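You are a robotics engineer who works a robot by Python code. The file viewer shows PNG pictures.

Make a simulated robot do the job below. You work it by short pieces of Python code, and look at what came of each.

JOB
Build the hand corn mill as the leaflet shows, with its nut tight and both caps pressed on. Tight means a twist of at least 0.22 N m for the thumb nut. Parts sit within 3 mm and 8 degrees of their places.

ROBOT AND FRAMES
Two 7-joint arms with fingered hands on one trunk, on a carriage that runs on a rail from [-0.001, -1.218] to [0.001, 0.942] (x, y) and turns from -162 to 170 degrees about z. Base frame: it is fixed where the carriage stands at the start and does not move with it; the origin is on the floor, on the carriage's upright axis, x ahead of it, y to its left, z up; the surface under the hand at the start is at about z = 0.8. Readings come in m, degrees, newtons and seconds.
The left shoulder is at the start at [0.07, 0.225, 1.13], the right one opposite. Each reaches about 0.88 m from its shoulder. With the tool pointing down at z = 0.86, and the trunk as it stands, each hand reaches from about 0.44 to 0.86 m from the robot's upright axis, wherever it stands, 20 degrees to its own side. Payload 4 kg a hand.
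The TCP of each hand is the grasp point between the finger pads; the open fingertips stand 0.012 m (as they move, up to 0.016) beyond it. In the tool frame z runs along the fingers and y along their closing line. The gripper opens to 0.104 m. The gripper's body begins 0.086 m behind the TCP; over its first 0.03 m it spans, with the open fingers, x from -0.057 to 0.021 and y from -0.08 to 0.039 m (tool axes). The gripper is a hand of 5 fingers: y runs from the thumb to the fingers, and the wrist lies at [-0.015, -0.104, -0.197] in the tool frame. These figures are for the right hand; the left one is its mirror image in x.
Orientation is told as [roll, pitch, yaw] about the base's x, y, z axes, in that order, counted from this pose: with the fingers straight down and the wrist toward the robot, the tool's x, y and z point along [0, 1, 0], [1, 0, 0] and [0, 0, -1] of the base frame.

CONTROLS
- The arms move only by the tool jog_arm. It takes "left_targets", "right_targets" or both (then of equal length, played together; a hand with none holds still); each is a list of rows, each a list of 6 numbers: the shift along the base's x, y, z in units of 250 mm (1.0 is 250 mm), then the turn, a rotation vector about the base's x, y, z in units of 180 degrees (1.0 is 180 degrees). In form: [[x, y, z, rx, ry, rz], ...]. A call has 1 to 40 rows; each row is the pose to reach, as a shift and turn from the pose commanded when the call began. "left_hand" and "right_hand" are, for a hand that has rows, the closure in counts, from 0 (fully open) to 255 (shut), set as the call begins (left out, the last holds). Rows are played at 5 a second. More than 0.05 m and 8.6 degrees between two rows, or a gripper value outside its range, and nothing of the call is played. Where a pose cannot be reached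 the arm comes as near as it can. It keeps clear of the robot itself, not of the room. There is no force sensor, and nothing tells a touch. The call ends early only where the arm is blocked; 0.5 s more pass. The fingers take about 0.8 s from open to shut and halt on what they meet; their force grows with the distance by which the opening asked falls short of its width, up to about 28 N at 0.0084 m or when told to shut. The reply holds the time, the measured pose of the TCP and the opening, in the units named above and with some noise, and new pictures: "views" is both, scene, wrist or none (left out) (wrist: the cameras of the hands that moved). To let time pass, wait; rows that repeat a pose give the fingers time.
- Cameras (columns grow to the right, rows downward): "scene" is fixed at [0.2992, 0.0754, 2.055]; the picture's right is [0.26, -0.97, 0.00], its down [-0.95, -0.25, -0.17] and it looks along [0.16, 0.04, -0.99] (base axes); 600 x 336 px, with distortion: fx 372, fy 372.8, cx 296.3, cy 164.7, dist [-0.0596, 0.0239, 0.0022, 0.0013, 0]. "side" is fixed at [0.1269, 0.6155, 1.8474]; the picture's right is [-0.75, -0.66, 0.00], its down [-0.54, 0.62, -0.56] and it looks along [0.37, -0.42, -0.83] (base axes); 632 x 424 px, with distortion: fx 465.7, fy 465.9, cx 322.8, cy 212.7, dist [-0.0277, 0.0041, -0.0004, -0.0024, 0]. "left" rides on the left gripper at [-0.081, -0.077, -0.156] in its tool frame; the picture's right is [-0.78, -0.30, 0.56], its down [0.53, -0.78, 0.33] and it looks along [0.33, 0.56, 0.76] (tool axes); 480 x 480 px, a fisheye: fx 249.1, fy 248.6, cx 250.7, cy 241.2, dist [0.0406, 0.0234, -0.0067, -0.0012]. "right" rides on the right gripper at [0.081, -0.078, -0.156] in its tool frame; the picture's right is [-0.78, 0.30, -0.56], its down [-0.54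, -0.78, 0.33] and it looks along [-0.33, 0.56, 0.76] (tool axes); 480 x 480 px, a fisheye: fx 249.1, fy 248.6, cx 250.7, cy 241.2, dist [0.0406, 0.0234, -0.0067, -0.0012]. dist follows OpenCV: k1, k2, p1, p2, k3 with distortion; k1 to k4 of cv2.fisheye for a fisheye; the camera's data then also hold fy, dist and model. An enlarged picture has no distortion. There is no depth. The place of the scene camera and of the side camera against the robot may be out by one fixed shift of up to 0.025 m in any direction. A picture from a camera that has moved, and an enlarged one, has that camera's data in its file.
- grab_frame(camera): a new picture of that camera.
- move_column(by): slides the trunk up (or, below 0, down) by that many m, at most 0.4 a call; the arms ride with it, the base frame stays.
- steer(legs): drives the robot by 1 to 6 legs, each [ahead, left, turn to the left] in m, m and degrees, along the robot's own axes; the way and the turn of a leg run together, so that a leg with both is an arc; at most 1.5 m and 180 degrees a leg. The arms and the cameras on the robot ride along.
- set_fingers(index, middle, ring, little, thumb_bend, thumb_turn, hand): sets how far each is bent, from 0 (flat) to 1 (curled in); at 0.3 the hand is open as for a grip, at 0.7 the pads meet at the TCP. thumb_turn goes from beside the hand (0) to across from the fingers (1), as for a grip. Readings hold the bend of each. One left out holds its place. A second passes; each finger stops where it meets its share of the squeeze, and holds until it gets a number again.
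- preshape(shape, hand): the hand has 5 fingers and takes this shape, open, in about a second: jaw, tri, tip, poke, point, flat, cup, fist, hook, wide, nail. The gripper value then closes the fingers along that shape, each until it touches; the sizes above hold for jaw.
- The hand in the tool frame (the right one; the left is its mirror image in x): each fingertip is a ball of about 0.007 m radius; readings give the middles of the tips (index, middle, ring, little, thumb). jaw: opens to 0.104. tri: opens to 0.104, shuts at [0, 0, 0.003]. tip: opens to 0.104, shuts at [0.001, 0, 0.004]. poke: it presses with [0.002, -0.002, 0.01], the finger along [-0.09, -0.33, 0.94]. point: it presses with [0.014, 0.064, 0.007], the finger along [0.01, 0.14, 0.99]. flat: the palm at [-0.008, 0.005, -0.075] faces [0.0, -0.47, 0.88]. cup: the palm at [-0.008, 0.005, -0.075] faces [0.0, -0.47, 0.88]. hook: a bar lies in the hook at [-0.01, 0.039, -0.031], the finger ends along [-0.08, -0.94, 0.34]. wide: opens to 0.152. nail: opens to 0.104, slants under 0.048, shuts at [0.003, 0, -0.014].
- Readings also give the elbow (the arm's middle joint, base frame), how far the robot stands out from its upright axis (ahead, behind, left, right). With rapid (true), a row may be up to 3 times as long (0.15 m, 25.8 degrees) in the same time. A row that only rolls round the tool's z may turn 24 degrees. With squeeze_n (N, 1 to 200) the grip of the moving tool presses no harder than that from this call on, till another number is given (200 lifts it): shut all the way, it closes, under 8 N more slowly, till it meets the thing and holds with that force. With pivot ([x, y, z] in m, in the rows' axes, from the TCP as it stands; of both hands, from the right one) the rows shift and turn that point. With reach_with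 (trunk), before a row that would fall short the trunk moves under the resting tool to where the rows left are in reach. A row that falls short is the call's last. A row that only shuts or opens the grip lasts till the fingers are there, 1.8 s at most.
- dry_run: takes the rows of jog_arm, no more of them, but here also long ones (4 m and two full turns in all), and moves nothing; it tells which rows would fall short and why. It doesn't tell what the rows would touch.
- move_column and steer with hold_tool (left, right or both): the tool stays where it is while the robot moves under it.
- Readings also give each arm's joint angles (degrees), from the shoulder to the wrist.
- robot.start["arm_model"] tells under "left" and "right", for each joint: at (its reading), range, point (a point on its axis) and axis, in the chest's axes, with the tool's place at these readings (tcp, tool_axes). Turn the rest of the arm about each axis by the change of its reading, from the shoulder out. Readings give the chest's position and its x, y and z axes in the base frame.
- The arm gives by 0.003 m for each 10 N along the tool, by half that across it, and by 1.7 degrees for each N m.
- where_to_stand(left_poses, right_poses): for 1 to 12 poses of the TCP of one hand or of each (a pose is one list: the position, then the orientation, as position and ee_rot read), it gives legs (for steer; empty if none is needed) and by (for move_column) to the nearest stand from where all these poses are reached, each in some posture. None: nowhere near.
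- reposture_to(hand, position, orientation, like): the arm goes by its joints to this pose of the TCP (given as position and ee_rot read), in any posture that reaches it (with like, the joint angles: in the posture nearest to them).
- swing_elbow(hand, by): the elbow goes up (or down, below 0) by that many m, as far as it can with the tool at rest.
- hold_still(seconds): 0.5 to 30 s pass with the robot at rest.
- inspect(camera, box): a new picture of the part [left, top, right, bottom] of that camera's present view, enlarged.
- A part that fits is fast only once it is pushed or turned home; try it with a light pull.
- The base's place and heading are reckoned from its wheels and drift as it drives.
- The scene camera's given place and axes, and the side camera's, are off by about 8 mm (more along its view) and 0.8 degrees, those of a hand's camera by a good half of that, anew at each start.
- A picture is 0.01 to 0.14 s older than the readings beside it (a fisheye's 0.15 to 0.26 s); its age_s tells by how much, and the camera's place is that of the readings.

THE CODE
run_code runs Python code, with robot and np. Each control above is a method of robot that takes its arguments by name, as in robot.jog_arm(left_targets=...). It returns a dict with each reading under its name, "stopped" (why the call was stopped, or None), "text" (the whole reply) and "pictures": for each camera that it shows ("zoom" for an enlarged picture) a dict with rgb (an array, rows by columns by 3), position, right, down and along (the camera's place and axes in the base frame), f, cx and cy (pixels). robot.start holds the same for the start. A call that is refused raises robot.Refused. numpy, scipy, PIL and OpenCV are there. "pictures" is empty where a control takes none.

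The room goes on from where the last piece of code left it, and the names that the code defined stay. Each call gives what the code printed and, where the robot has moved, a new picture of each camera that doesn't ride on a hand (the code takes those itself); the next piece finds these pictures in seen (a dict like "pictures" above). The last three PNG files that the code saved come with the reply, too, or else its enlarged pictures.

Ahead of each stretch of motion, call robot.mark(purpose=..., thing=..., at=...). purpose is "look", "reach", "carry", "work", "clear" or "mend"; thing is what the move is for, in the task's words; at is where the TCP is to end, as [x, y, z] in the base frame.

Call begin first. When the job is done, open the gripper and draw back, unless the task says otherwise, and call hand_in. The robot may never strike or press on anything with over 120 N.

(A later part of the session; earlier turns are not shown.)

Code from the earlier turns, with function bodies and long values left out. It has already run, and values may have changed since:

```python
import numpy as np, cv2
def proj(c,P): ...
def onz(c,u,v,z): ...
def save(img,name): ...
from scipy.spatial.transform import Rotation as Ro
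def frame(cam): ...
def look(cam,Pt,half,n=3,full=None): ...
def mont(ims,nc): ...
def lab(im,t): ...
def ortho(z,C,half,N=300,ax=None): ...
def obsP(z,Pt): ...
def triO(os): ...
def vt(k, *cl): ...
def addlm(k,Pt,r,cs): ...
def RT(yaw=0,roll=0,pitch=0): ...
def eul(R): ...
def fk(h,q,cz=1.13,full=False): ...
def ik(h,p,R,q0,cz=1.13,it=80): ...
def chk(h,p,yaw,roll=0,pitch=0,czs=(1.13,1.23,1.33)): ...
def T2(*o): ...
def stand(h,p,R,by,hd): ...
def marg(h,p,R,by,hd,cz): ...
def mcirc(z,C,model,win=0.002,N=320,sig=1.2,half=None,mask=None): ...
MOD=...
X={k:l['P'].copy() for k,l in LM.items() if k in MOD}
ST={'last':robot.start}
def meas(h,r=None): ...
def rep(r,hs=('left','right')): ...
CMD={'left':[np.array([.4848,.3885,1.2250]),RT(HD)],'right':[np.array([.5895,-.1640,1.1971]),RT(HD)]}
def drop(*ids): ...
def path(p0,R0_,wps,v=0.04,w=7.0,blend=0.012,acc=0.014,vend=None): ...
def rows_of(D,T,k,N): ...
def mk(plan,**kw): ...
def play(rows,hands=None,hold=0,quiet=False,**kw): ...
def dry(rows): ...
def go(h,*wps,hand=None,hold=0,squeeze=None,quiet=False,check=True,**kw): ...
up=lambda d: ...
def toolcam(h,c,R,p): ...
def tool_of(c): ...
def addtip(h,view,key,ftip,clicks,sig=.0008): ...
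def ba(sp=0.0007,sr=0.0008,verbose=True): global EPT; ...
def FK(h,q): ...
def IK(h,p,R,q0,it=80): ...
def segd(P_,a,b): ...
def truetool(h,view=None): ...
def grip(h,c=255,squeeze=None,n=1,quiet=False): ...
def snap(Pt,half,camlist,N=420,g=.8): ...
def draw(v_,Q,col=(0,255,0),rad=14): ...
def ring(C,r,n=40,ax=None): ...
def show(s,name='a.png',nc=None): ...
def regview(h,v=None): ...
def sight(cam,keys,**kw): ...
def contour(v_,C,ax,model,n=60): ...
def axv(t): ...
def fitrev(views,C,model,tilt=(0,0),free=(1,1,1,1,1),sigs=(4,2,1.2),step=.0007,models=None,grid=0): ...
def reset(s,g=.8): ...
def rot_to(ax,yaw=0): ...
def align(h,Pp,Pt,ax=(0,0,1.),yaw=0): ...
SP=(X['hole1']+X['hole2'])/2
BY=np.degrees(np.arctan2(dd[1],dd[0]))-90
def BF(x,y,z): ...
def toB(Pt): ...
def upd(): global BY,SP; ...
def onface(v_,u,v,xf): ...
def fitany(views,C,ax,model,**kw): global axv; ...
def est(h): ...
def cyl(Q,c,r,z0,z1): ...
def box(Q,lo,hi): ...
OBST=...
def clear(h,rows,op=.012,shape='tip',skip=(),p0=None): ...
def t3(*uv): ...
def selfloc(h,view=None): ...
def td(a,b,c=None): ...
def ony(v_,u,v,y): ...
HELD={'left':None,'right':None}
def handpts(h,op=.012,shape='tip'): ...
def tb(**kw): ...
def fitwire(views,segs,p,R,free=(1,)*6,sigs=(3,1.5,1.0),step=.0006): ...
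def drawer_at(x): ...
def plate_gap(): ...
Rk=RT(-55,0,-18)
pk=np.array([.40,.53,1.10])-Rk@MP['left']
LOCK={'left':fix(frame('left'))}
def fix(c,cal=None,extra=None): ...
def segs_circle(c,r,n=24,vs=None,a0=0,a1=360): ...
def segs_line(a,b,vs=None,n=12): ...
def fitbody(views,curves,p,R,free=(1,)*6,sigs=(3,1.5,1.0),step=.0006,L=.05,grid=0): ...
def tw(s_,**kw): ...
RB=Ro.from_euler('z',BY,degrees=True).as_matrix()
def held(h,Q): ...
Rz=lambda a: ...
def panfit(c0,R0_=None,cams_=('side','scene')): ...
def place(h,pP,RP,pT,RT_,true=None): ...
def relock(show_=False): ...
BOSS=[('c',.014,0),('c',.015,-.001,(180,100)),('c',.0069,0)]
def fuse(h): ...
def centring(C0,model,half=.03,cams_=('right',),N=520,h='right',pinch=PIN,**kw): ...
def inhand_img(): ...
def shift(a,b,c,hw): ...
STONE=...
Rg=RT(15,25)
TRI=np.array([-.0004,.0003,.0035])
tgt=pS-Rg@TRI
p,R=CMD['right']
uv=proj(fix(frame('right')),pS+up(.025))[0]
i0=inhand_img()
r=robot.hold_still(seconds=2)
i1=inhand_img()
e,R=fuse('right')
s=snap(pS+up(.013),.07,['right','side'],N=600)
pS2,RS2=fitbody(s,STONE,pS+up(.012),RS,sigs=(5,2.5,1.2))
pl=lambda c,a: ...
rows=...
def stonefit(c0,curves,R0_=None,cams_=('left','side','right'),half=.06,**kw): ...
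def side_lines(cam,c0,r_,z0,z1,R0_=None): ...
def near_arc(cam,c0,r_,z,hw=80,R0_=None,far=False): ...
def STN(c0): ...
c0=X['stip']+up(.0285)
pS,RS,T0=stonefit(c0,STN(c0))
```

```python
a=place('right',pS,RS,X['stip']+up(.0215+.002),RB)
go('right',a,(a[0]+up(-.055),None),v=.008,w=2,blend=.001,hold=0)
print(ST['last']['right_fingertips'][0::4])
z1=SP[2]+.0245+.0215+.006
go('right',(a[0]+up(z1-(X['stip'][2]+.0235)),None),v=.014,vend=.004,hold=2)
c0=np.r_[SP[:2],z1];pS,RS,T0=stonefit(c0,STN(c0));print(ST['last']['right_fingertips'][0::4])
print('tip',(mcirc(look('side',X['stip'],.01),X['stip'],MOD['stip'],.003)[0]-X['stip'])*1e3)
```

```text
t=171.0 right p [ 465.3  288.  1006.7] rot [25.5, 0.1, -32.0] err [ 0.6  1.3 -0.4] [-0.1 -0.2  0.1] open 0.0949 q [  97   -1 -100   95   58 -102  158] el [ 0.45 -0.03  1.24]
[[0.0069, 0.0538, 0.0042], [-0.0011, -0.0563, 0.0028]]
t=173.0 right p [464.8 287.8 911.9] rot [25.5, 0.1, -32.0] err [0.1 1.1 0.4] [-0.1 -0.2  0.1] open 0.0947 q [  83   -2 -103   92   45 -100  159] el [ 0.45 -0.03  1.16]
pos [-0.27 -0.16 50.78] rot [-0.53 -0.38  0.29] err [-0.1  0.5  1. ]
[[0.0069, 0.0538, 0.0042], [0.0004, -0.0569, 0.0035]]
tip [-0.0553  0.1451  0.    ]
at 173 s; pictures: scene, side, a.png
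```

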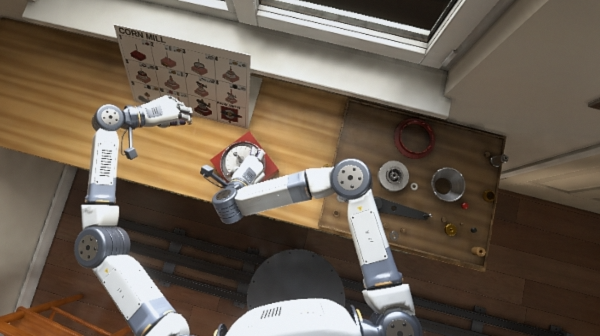

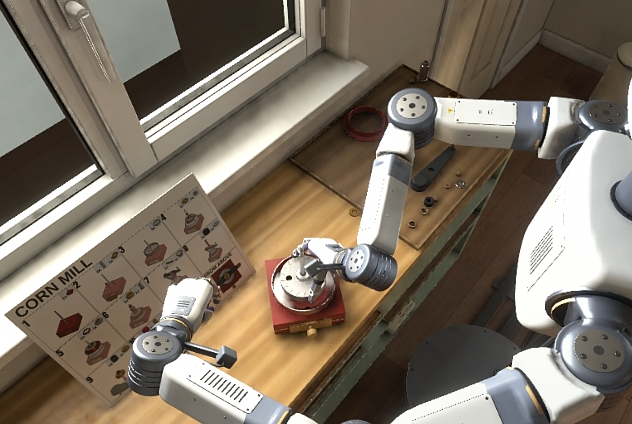

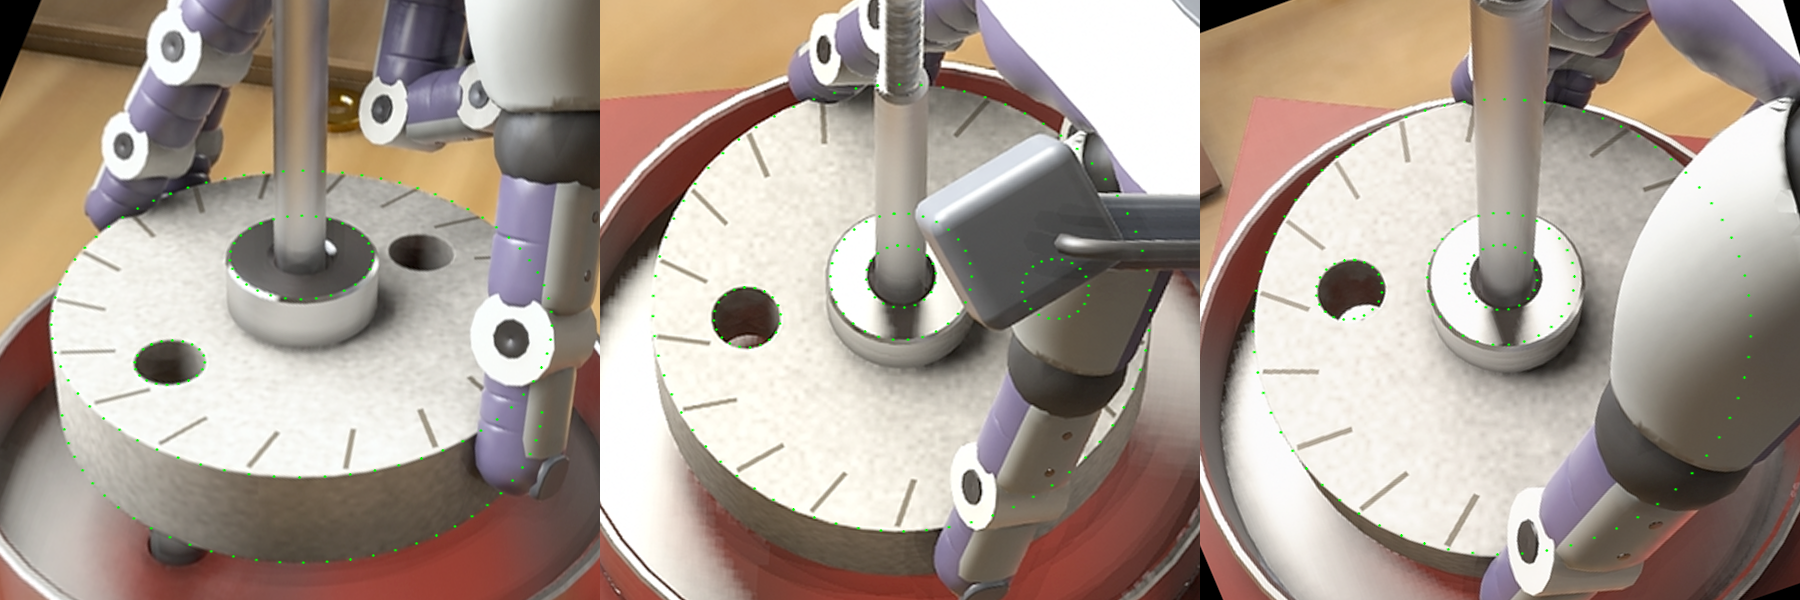

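```python
p,R=CMD['right']
go('right',(p+[0,-.0003,-.0235],None),v=.007,vend=.003,hold=1);print(ST['last']['right_fingertips'])
robot.mark(purpose='clear',thing='lower stone',at=[.50,.18,.97])
r=robot.set_fingers(index=.295,middle=.295,thumb_bend=.28,hand='right');rep(r,['right']);print(r['right_fingertips']);HELD['right']=None
OBST['pan']=lambda Q:np.minimum(cyl(Q,SP,.072,.8,.888),cyl(Q,SP,.015,.8,.898))
p,R=CMD['right']
go('right',(p+up(.03),None),v=.012,hold=2)
c0=SP+up(.024);pS,RS,T0=stonefit(c0,STN(c0)[:-1],cams_=('left','side'))
```

```text
t=174.2 right p [463.9 287.1 889.2] rot [25.5, 0.1, -32.0] err [-0.8  0.7  1.2] [-0.1 -0.2  0.1] open 0.0947 q [  78   -2 -102   90   40 -100  158] el [ 0.45 -0.03  1.13]
[[0.0069, 0.0538, 0.0042], [-0.0085, 0.052, 0.0053], [-0.0243, -0.0053, -0.0664], [-0.0375, -0.0051, -0.0713], [0.0004, -0.0569, 0.0035]]
t=175.6 right p [464.4 286.1 888.9] rot [25.5, -0.2, -31.9] err [-0.3 -0.3  0.9] [-0.3 -0.4  0.2] open 0.1041 q [  78   -2 -102   91   40 -101  157] el [ 0.45 -0.03  1.13]
[[0.008, 0.0598, 0.0023], [-0.0101, 0.0573, 0.0042], [-0.0252, -0.004, -0.0658], [-0.0375, -0.0051, -0.0713], [0.0005, -0.0595, 0.0013]]
t=177.2 right p [464.7 286.4 918.9] rot [25.4, 0.1, -31.8] err [ 0.  -0.   0.9] [-0.2 -0.1  0.3] open 0.1093 q [  80   -1  -99   92   42 -103  156] el [ 0.45 -0.03  1.14]
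pos [ 0.73 -1.23 23.54] rot [ 0.05 -0.57  1.74] err [0.  0.3 0.7]
at 177 s; pictures: scene, side, a.png
```

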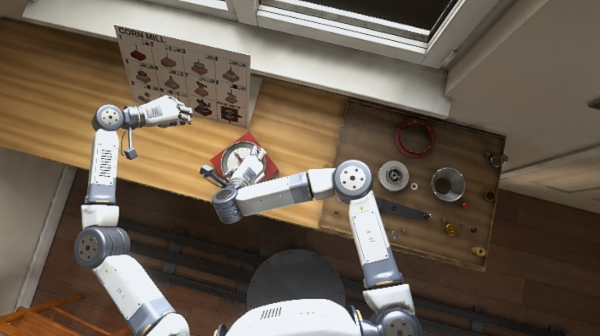

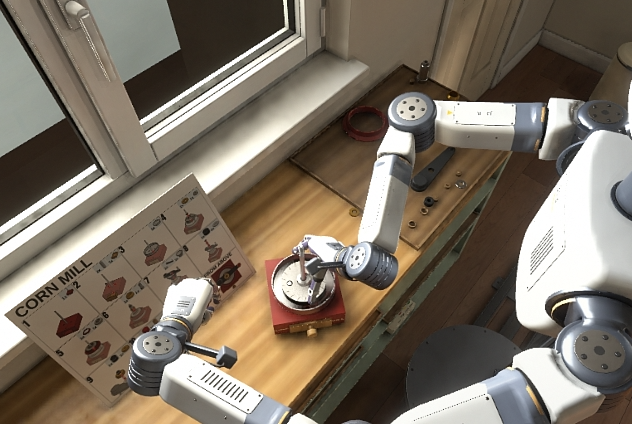

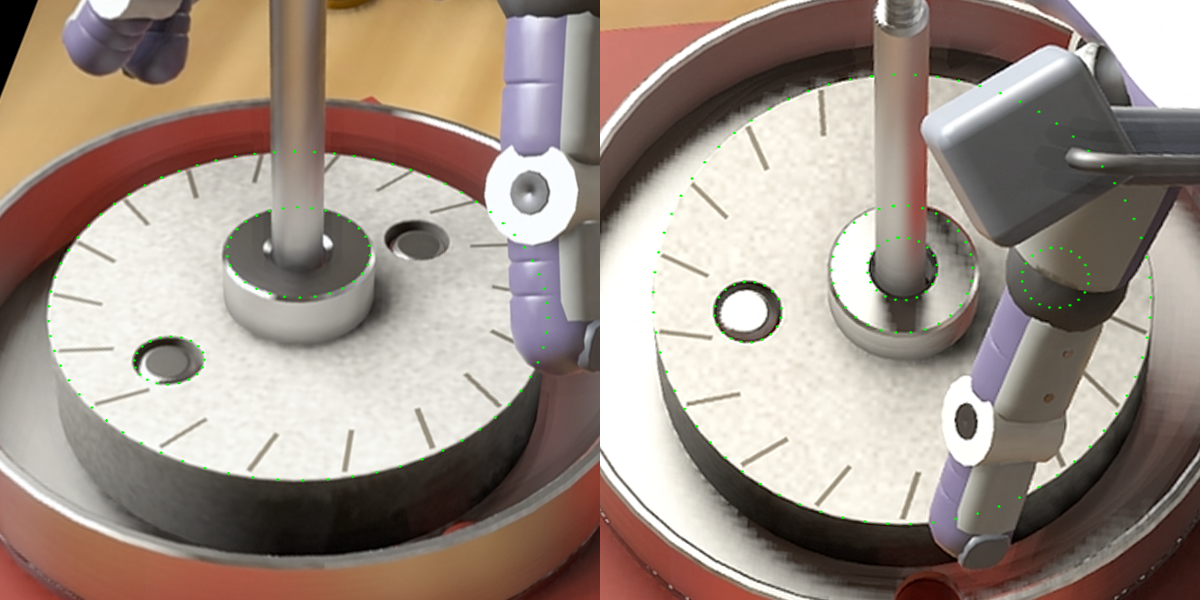

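```python
p,R=CMD['right'];UC=X['utop'].copy()
rows=mk({'right':[(p+[-.025,-.045,.012],None),([.50,.08,.96],RT(-10,25)),(np.r_[UC[:2],.93],RT(15,25))]},blend=.008);clear('right',rows,.115,'tri');assert dry(rows)
play(rows,hold=2)
def rebase(cams_=('scene','side'),show_=False):
    """base pose from the fixed cameras"""
    global SP,BY,RB
    s_=snap(SP,.125,cams_,N=800);h=.08
    cur=[segs_line((-h,-h,0),(-h,h,0),n=50),segs_line((-h,h,0),(h,h,0),n=50),segs_line((h,h,0),(h,-h,0),n=50),segs_line((h,-h,0),(-h,-h,0),n=50)]
    p_,R_=fitbody(s_,cur,SP,RB,free=(1,1,0,0,0,1),sigs=(2,1.0),step=.0004)
    d=p_-SP;dy=Ro.from_matrix(RB.T@R_).as_euler('xyz',degrees=True)[2]
    ts={c:np.round((mcirc(look(c,X['stip'],.01),X['stip'],MOD['stip'],.003)[0]-X['stip'])*1e3,2) for c in cams_}
    print('base moved',np.round(d*1e3,2),round(dy,2),'tip',ts)
    if show_: show(s_,'b.png')
    return d,dy
d,dy=rebase()
bv=snap(X['brassw'],.03,['scene','side'],N=450);show(bv)
```

```text
clear mm: {'spindle': (20, 0.0, [7, 11, -91]), 'pan': (14, 0.0, [-11, 62, 4])} rows 15
t=180.7 right p [ 556.8 -194.7  927.5] rot [25.4, 0.1, 15.0] err [-0.3  0.2 -2.5] [ 0.4  0.2 -0. ] open 0.1093 q [  88   99 -108  119   83  -30   35] el [ 0.24 -0.51  1.19]
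base moved [0.03 0.01 0.  ] -0.04 tip {'scene': array([ 0.  , -0.06,  0.  ]), 'side': array([-0.05,  0.14,  0.  ])}
at 181 s; pictures: scene, side, a.png
```

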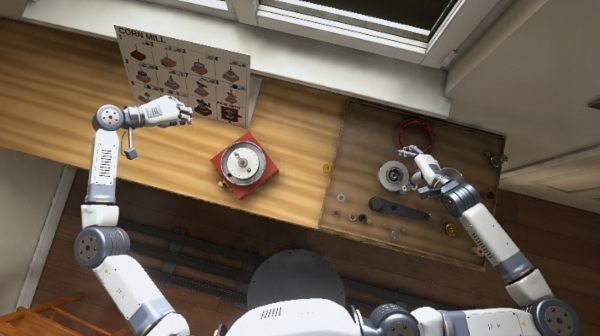

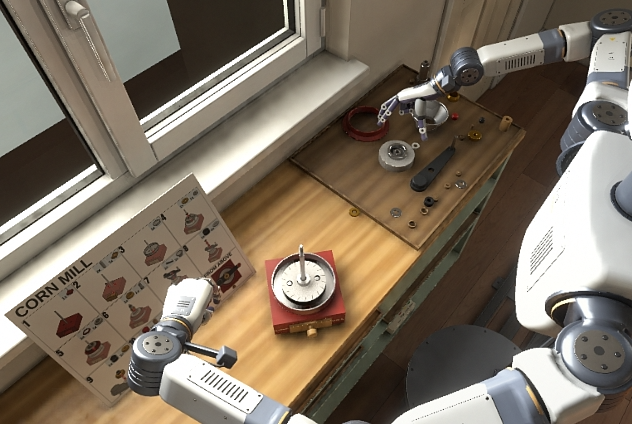

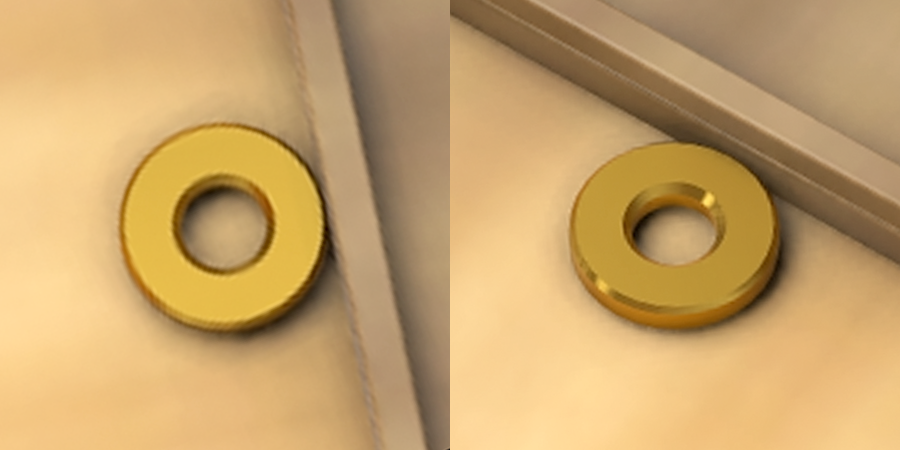

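```python
LOCK.pop('left',None)
BW=X['brassw'].copy();print(BW)
robot.mark(purpose='reach',thing='brass washer',at=[BW[0],BW[1],.79])
r=robot.preshape(shape='nail',hand='left');ST['last']=r
rows=mk({'left':[([.52,.42,1.07],RT(-40,0,-10)),([.50,.29,1.10],RT(-25,0,0)),([.515,.13,1.02],RT(-8)),(BW+[0,.003,.06],RT(0)),(BW+[0,.003,.008],RT(0))]},vend=.004,blend=.008);clear('left',rows,.05,'nail');assert dry(rows)
play(rows,{'left':162},hold=2);ft=ST['last']['left_fingertips'];print(ft)
WASH=lambda ri,ro,c=.001:[('c',ri+.0012,0),('c',ri,-.0012),('c',ro-c,0),('c',ro,-c,(180,110))]
NP=(np.array(ft[0])+ft[4])/2
d=centring(BW,WASH(.0056,.01375),half=.04,cams_=('left','scene'),h='left',pinch=NP)
```

```text
[0.5322 0.0245 0.8034]
clear mm: {'table': (8, 21.0, [0, 30, -4]), 'tray': (10, 21.0, [0, -30, -5]), 'trayrim': (6, 21.0, [-2, 36, -11])} rows 21
t=186.5 left p [532.2  25.8 811.6] rot [-0.2, 0.0, -0.1] err [ 0.  -1.7  0.2] [-0.2  0.  -0.1] open 0.038 q [ 66  -2 -96  82  31 -69  75] el [0.27 0.32 1.06]
[[-0.002, 0.0264, -0.0143], [0.009, -0.0039, -0.0469], [0.025, -0.0079, -0.0555], [0.0358, -0.0072, -0.0616], [-0.0012, -0.0273, -0.0153]]
part-model [0.6 1.9 0. ] | part from pinch: left 1.7 ahead 1.2 top above pinch -22.9 | err [-0.2 -1.3  0.1]
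at 187 s; pictures: scene, side, a.png
```

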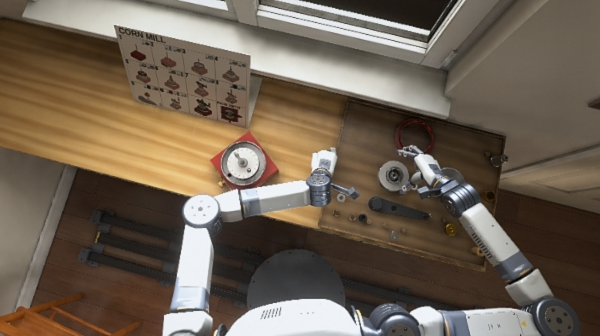

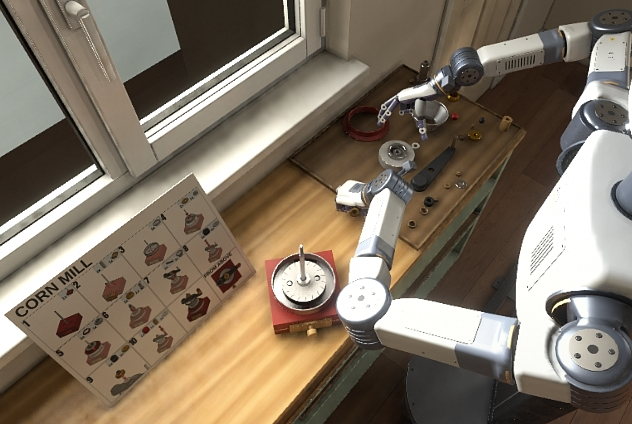

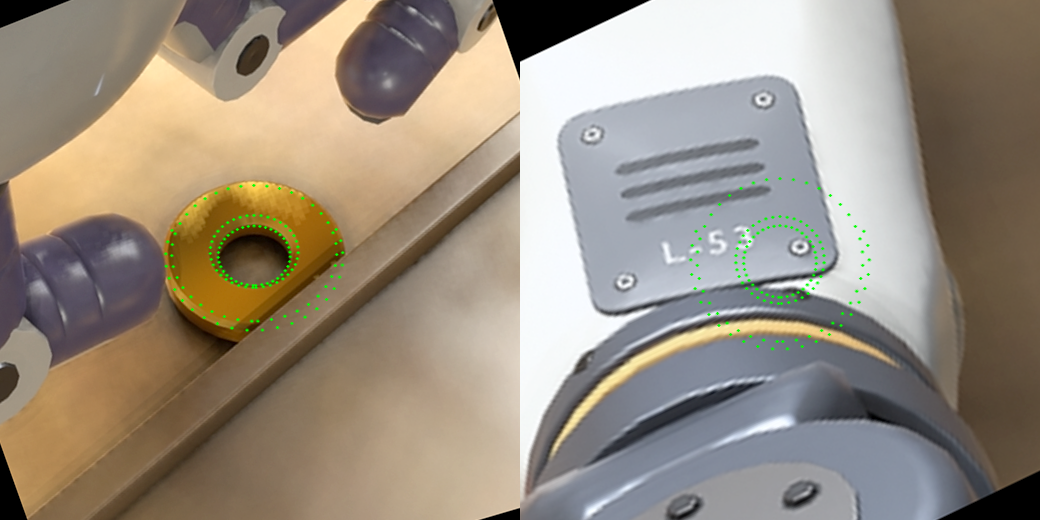

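```python
p,R=CMD['left']
def nailpick(h,p,zt,lift=.03,sq=5,n=8):
    go(h,(np.r_[p[:2],zt],None),v=.008,check=False)
    grip(h,255,sq,n=n)
    pg=est(h)[0]
    go(h,(CMD[h][0]+up(lift),None),v=.008,check=False,hold=1);print(ST['last'][h+'_fingertips'][0::4])
    return pg
pg=nailpick('left',p+[.0007,.001,0],.7902)
e,R=fuse('left');c0=BW+(e-pg)
s=snap(c0,.03,['left','right'],N=500)
C,ax=fitrev({'left':s['left']},c0,WASH(.0056,.01375),free=(1,1,0,1,1),sigs=(4,2,1.2),step=.0006,grid=.003);print(R.T@(C-e)*1e3,ax);show(s)
```

```text
t=187.4 left p [533.   26.9 793. ] rot [-0.1, -0.2, 0.0] err [ 0.1 -1.6  2.8] [-0.1 -0.2 -0. ] open 0.0385 q [ 62  -2 -94  80  27 -68  72] el [0.27 0.32 1.04]
t=189.6 left p [532.7  27.  791.8] rot [-0.1, -0.2, -0.1] err [-0.2 -1.5  1.6] [-0.1 -0.2 -0.1] open 0.022 q [ 62  -2 -94  80  27 -68  72] el [0.27 0.32 1.04]
  tips [-0.0033, 0.0158, -0.0135] [-0.0016, -0.0234, -0.0152] [0.73, 0.97, 0.99, 0.99, 0.5, 1.0]
t=190.8 left p [531.2  28.8 820.8] rot [0.0, -0.1, 0.0] err [-1.7  0.3  0.6] [ 0.  -0.1  0. ] open 0.0211 q [ 64  -2 -92  83  29 -71  72] el [0.27 0.32 1.05]
[[-0.0025, 0.0146, -0.0133], [-0.0014, -0.0212, -0.0147]]
[ -2.5754  -3.3688 -10.8532] [-0.0285 -0.0195  0.9994]
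at 191 s; pictures: scene, side, a.png
```

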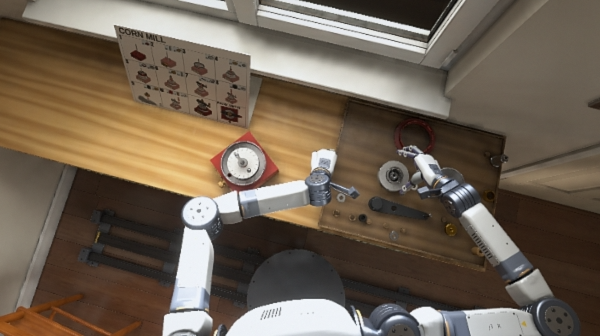

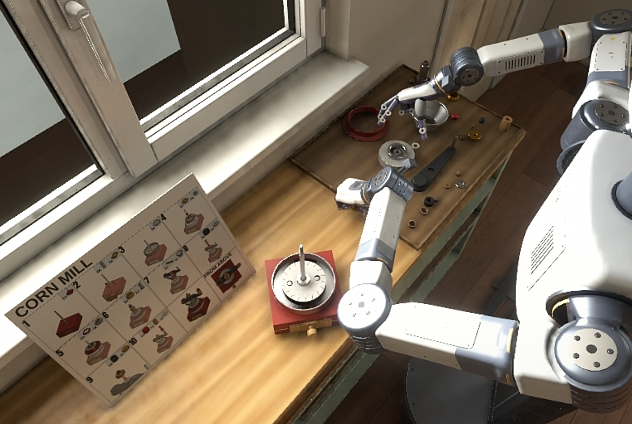

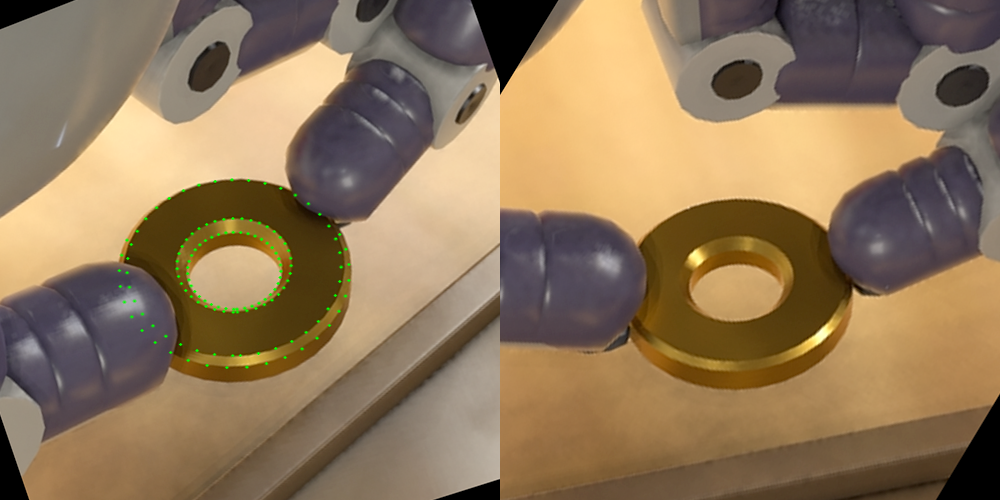

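```python
INH=R.T@(C-e);RW=RT(-20)
def at(Pt,R,inh): return np.array(Pt)-R@inh,R
robot.mark(purpose='carry',thing='brass washer',at=at(X['stip']+up(-.05),RW,INH)[0].tolist())
rows=mk({'left':[at([.52,.07,.93],RT(-3),INH),at([.485,.21,1.085],RT(-14),INH),at(X['stip']+up(.045),RW,INH),at(X['stip']+up(.010),RW,INH)]},v=.035,acc=.01,vend=.004,blend=.008);clear('left',rows,.028,'nail');assert dry(rows)
play(rows,hold=2)
def overtip(h,model,tip,inh,others=(),half=.025,fitz=True,N=500):
    e,R=fuse(h);c0=e+R@inh;s=snap(tip+up(.004),half,[h]+list(others),N=N)
    C,ax=fitrev(s if fitz and others else {h:s[h]},c0,model,free=(1,1,bool(fitz and others),0,0),sigs=(5,2,1.2),step=.0006,tilt=(R@INAX)[:2])
    for v_ in s.values(): draw(v_,ring(tip,.0028,14),(255,0,0))
    print('part-tip',np.round((C-tip)*1e3,1),'in hand',np.round(R.T@(C-e)*1e3,1),'err',np.round((e-CMD[h][0])*1e3,1),'open',ST['last'][h+'_opening']);show(s);return C
INAX=np.array([0,0,-1.])
C=overtip('left',WASH(.0056,.01375),X['stip'],INH,('scene','side'),fitz=False)
```

```text
clear mm: {'spindle': (3, 18.0, [0, -19, -5]), 'table': (17, 0.0, [0, 19, -4]), 'tray': (16, 0.0, [0, -19, -5]), 'trayrim': (10, 0.0, [0, -19, -5])} rows 18
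t=194.9 left p [ 471.9  292.  1037.8] rot [-0.2, 0.0, -19.9] err [ 0.1  0.1 -1.7] [-0.2  0.1  0.1] open 0.0206 q [ 77  43 -68 109  72 -71  22] el [0.14 0.53 1.15]
part-tip [-0.8  0.1  8.4] in hand [ -2.6  -4.4 -10.9] err [ 0.1 -0.2 -1.6] open 0.0206
at 195 s; pictures: scene, side, a.png
```

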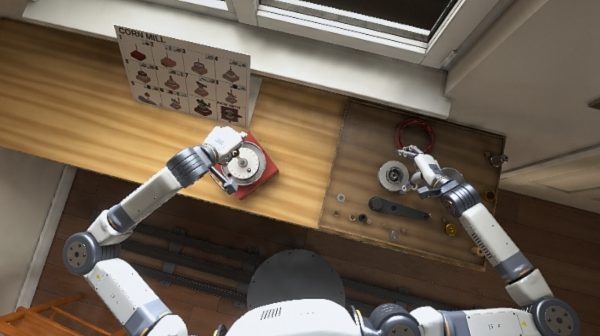

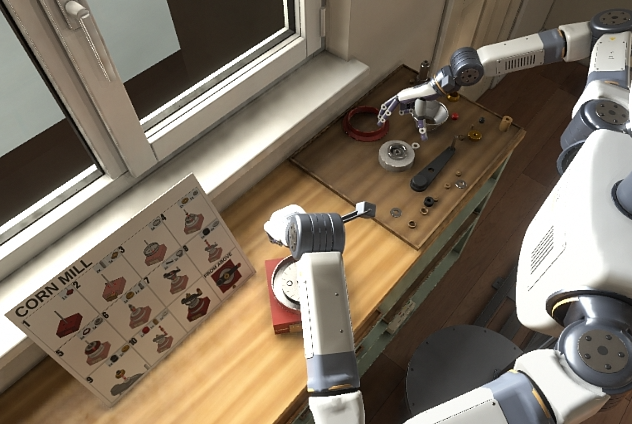

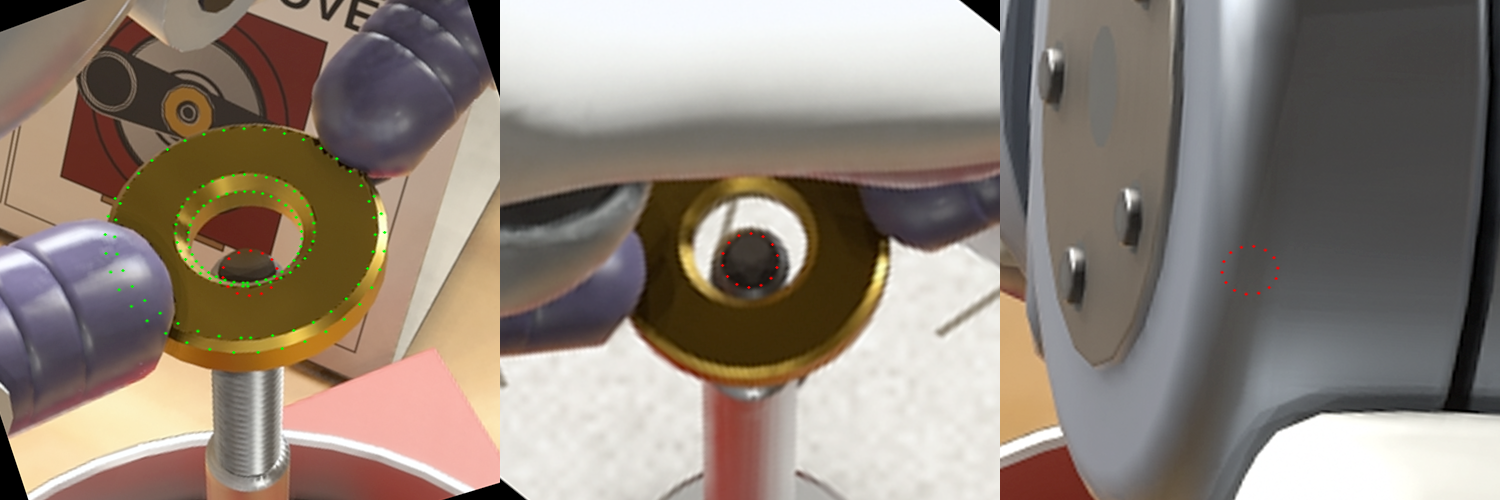

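```python
p,R=CMD['left'];inh=R.T@(C-p);R2=RT(-20,-11)
go('left',at(X['stip']+up(.002),R,inh),at(X['stip']+up(-.008),R,inh),at(X['stip']+up(-.028),R2,inh),at(X['stip']+up(-.048),R2,inh),v=.009,w=4,blend=.002,hold=0)
robot.mark(purpose='clear',thing='brass washer',at=pk.tolist())
play({'left':np.zeros((2,6))},{'left':140},quiet=True,squeeze_n=20)
p,R=CMD['left']
rows=mk({'left':[(p+[.015,.045,0],None),([.51,.41,.99],RT(-40,-5,-10)),(pk,Rk)]},blend=.006);clear('left',rows,.047,'nail');assert dry(rows)
play(rows,hold=3)
RL0,RL1=.06,.16;relock()
s=snap(SP+up(.038),.03,['left','side'],N=450)
C,ax=fitrev(s,SP+up(.040),WASH(.0056,.01375)[2:],free=(1,1,1,0,0),sigs=(3,1.2));print((C-SP)*1e3);show(s)
ims=sight('right','utop white crankw spacer wash1');selfloc('right')
uv_=snap(UC+up(.004),.035,['right','side','scene'],N=560);show(uv_,'b.png')
```

```text
t=196.7 left p [472.2 289.3 982.8] rot [-11.0, 0.0, -19.8] err [ 0.2 -0.8  0.1] [-0.   0.   0.2] open 0.0207 q [ 70  45 -68 105  78 -62  18] el [0.12 0.53 1.12]
clear mm: {'spindle': (3, 0.0, [9, 5, -31])} rows 9
t=200.8 left p [534.8 474.9 978. ] rot [-0.1, -17.9, -54.7] err [-1.5 -1.8  1.9] [0.  0.1 0.3] open 0.0483 q [ 68  37 -53  51 114 -78 -73] el [0.15 0.51 1.11]
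left relock [-0.33  1.73  1.05] [0.3973 0.5292 1.1052]
[-0.495  -0.3654 39.8229]
right view [ 0.84 -0.62  0.12] prior [0.  0.7 0.5] res {'utop': 0.2, 'white': 0.06, 'crankw': 0.17, 'spacer': 0.12, 'wash1': 0.18}
at 201 s; pictures: scene, side, a.png, b.png
```

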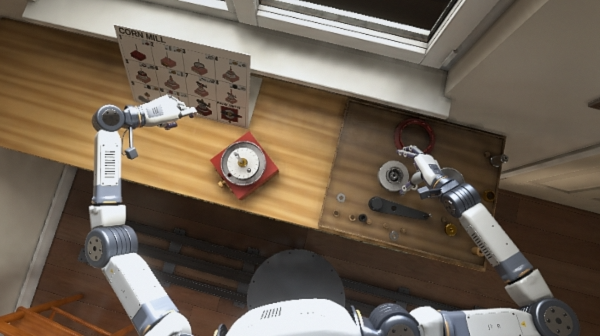

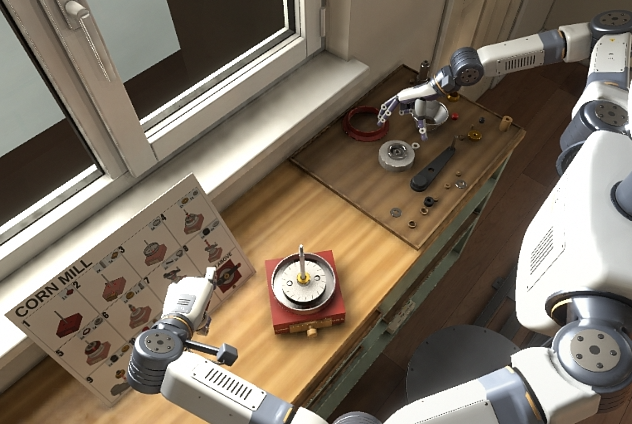

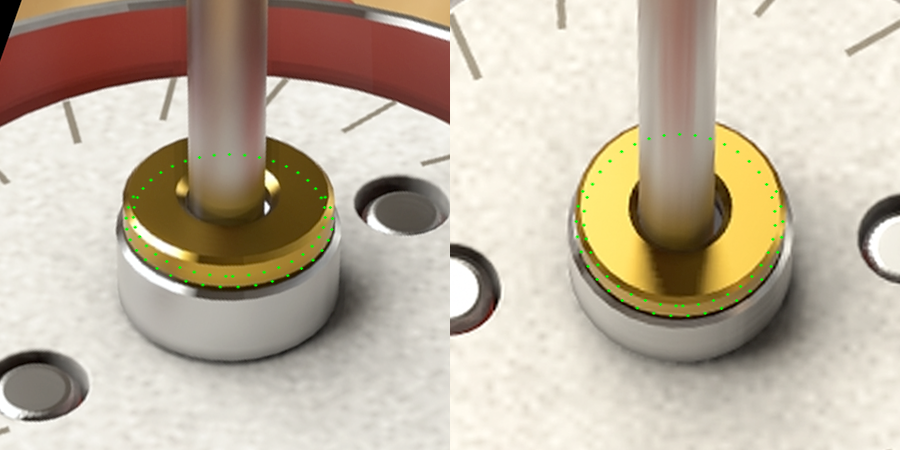

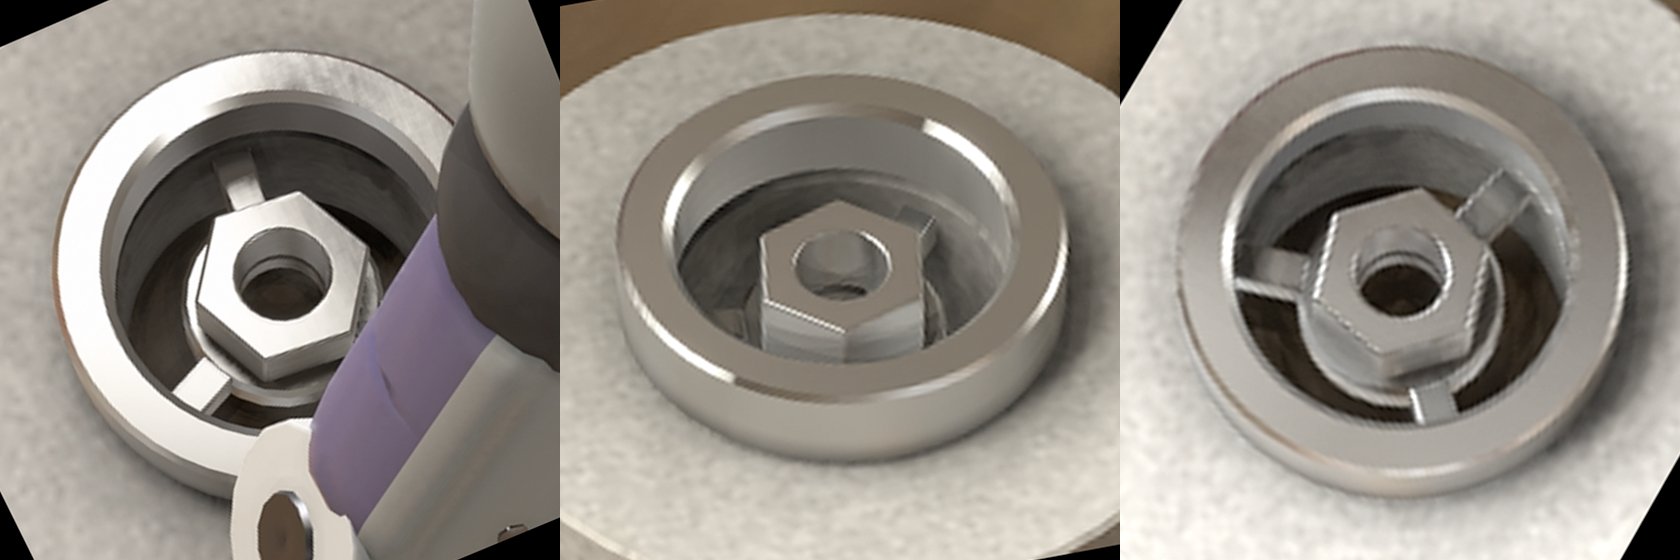

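```python
hc,e_=tw(uv_,right=(283,273),side=(282,267),scene=(283,270));print('hex centre',(hc-UC)*1e3,e_,UC)
for k,vs in(('right',[(299,191),(368,257),(266,359),(199,301),(213,217)]),('side',[(278,199),(358,229),(364,303),(285,334),(201,302),(200,236)])):
    Q=np.array([onz(uv_[k],u,v,hc[2]) for u,v in vs])-hc;print(k,np.round(np.hypot(Q[:,0],Q[:,1])*1e3,1),np.round(np.degrees(np.arctan2(Q[:,1],Q[:,0]))%60,1))
def hexc(z,r_,a0=0,vs=None):
    V_=[np.array([r_*np.cos(np.radians(a0+60*i)),r_*np.sin(np.radians(a0+60*i)),z]) for i in range(7)];return [segs_line(a*.9+b*.1,a*.1+b*.9,vs,n=6) for a,b in zip(V_[:-1],V_[1:])]
reset(uv_);C,_=fitrev({k:uv_[k] for k in('side','scene')},UC+up(.010),[('c',.027,0),('c',.0217,0)],free=(1,1,1,0,0),sigs=(2,1.2));print('collar top',(C-UC)*1e3)
for v_ in uv_.values(): draw(v_,ring(UC,.028),(255,255,0))
sv=snap(np.array([.695,-.523,.85]),.048,['right','side','scene'],N=560)
save(np.vstack([mont([v['vis'] for v in uv_.values()],3),mont([v['vis'] for v in sv.values()],3)]),'a.png')
```

```text
hex centre [ 0.1059 -0.5516  5.9752] [0.0003, 0.0002, 0.0002] [ 0.5571 -0.1949  0.8322]
right [11.2 10.7 11.1 11.1 11.7] [ 1.5 53.7 59.6 59.1  0.7]
side [11.4 11.5 12.1 11.5 11.7 11.3] [59.5  0.5 56.4  0.3 59.4  1.2]
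collar top [ 0.7607 -0.8842 11.6474]
at 201 s; pictures: a.png
```

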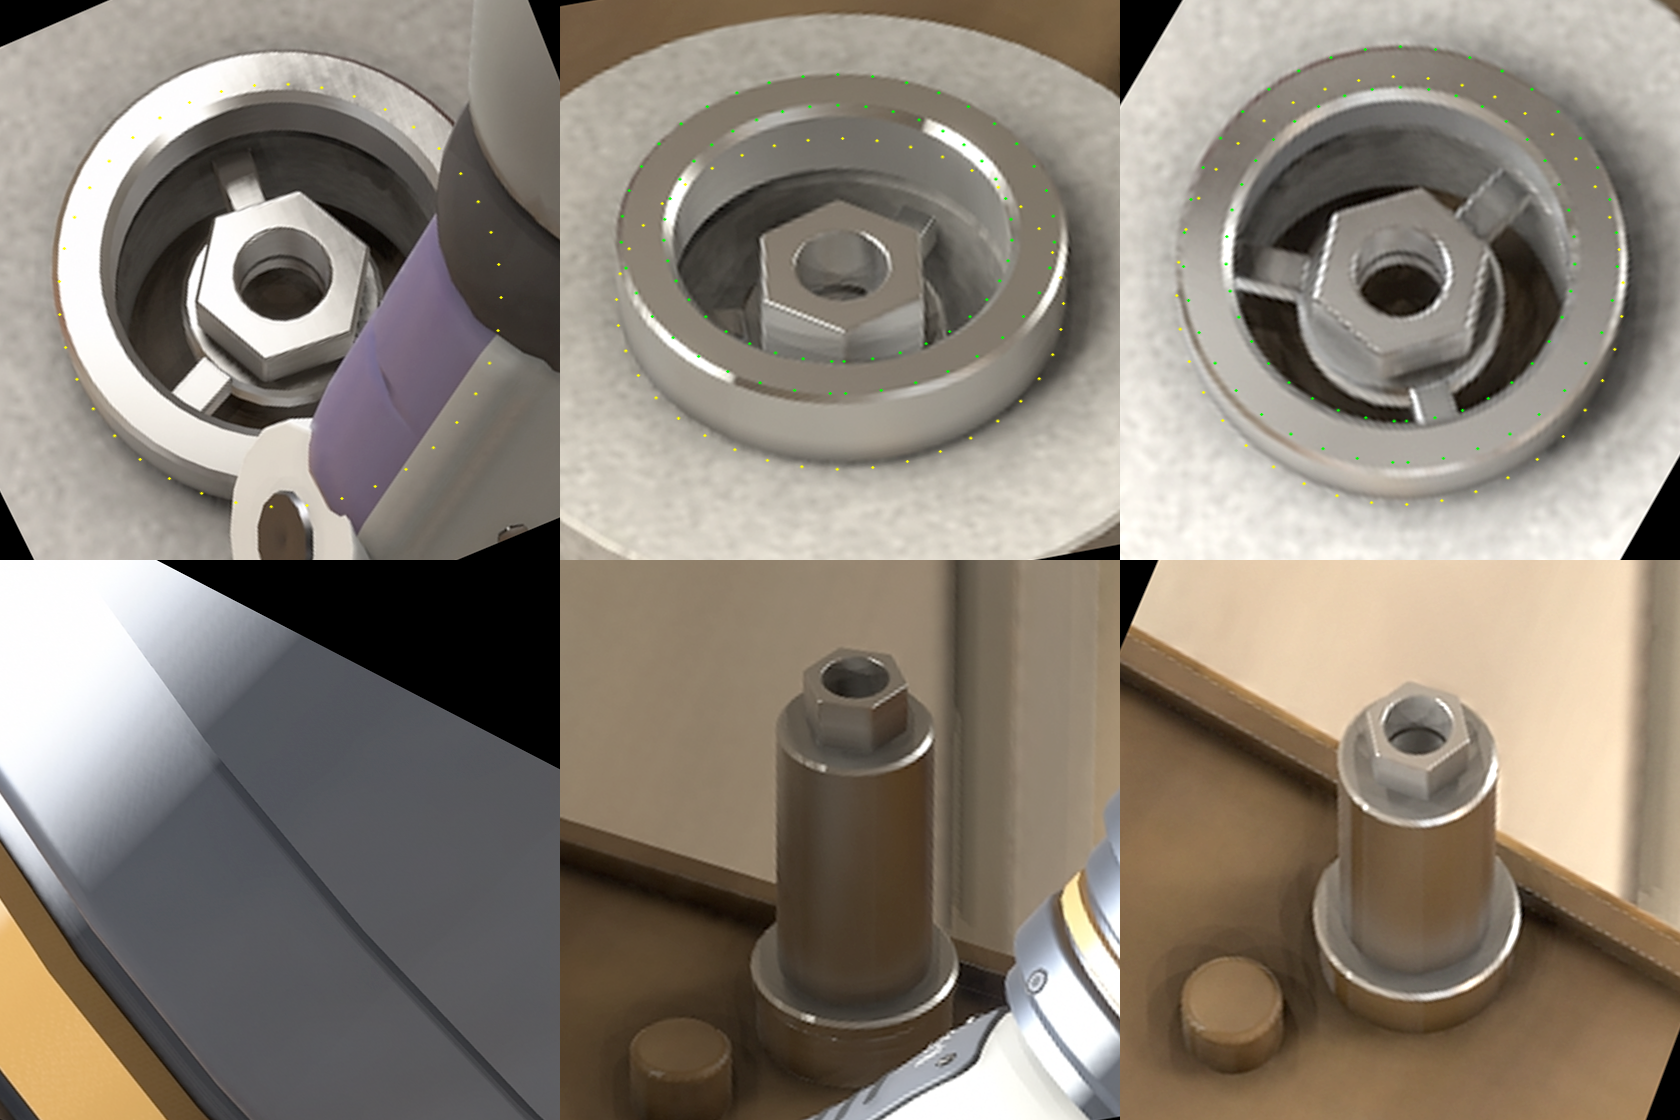

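```python
del OBST['p_upper']
Rg=RT(25,25);tgt=UC-Rg@TRI;tgt[2]=.8268
robot.mark(purpose='reach',thing='upper stone',at=tgt.tolist())
r=robot.set_fingers(index=.26,middle=.26,thumb_bend=.25,hand='right');ST['last']=r
rows=mk({'right':[(tgt+up(.045),Rg),(tgt,Rg)]},v=.025,vend=.003,blend=.005);clear('right',rows,.114,'tri');assert dry(rows)
play(rows,hold=2)
UPM=[('c',.0056,0),('c',.027,.0045),('c',.0217,.0045)]
d=centring(UC+up(.006),UPM,half=.07,cams_=('right','side'),N=560,pinch=TRI)
```

```text
clear mm: {'table': (11, 7.0, [-11, 62, 4]), 'tray': (4, 7.0, [-11, 62, 4]), 'p_ring': (23, 7.0, [-10, 65, -13])} rows 7
t=203.6 right p [ 556.9 -196.6  825.3] rot [25.0, 0.2, 24.8] err [-0.4 -0.6 -1.5] [-0.1  0.2 -0.2] open 0.1132 q [  83   89 -120  105  113  -14   -4] el [ 0.3  -0.49  1.19]
part-model [-0.4  1.5  0. ] | part from pinch: left 2.0 ahead 0.3 top above pinch 16.3 | err [ 0.1 -0.4 -1.6]
at 204 s; pictures: scene, side, a.png
```

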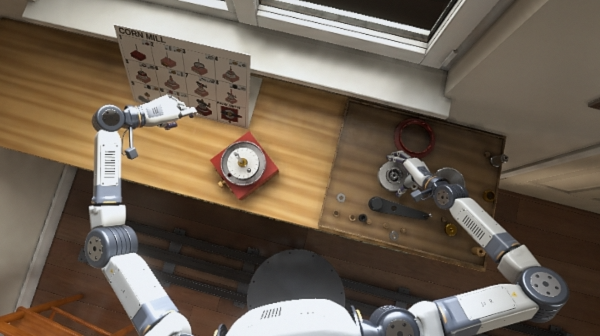

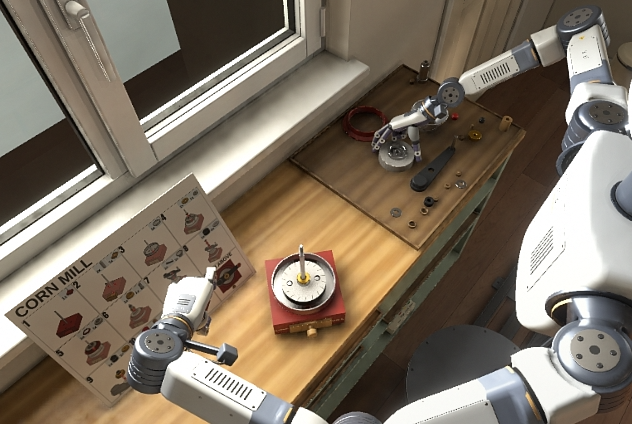

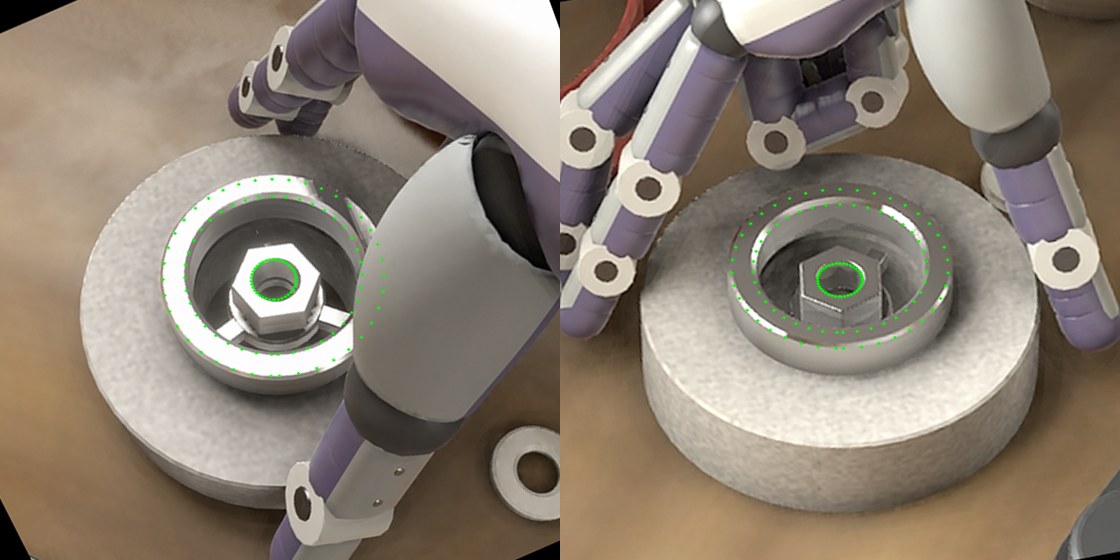

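```python
robot.mark(purpose='reach', thing='upper stone', at=[0.557,-0.196,0.827])
r=grip('right',255,200,n=5)
print(r['right'] if 'right' in r else r.keys())
```

```text
t=205.1 right p [ 557.9 -196.4  826.6] rot [24.9, 0.3, 24.9] err [ 0.6 -0.4 -0.2] [-0.2  0.2 -0.1] open 0.0948 q [  83   89 -120  105  113  -14   -4] el [ 0.3  -0.49  1.19]
  tips [0.0086, 0.0534, 0.0043] [0.0003, -0.056, 0.0029] [0.34, 0.35, 0.99, 1.0, 0.32, 0.97]
dict_keys(['stopped', 'text', 'time', 'left_position', 'left_ee_rot', 'left_opening', 'left_shape', 'left_bend', 'left_fingertips', 'left_joint angles', 'left_elbow', 'right_position', 'right_ee_rot', 'right_opening', 'right_shape', 'right_bend', 'right_fingertips', 'right_joint angles', 'right_elbow', "right joints allow a turn about the tool's z of", 'trunk travel left (down, up)', 'robot x, y, heading', 'stands out', 'chest position', 'chest axes', 'pictures'])
at 205 s; pictures: scene, side
```

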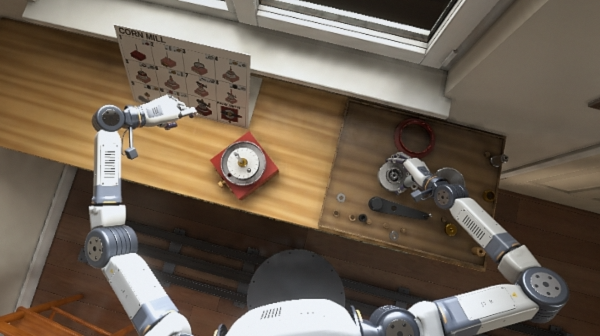

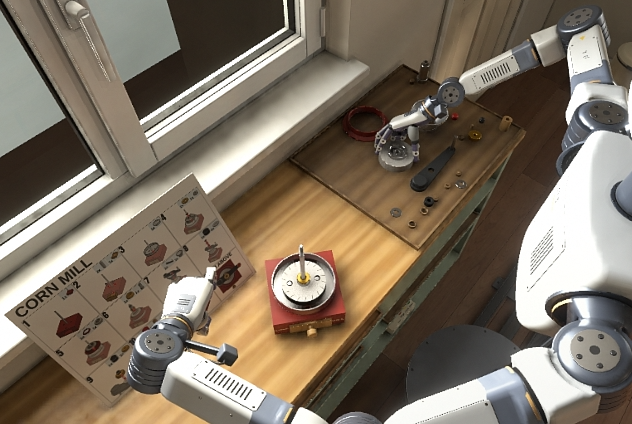

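```python
robot.mark(purpose='carry', thing='upper stone', at=[0.468,0.291,0.908])
go('right',(CMD['right'][0]+up(.013),None),v=.008,hold=2,check=False)
c0=UC+up(.013)
s=snap(c0,.062,('right','side','scene'),N=600)
for v_ in s.values():
    draw(v_,ring(c0,.05,40),(0,255,0)); draw(v_,ring(c0+up(.0105),.0277,30),(255,0,0))
show(s)
```

```text
t=206.3 right p [ 557.3 -196.5  838.2] rot [24.9, 0.2, 24.8] err [-0.  -0.5 -1.6] [-0.2  0.1 -0.2] open 0.0948 q [  84   90 -118  106  110  -16   -1] el [ 0.29 -0.49  1.19]
at 206 s; pictures: scene, side, a.png
```

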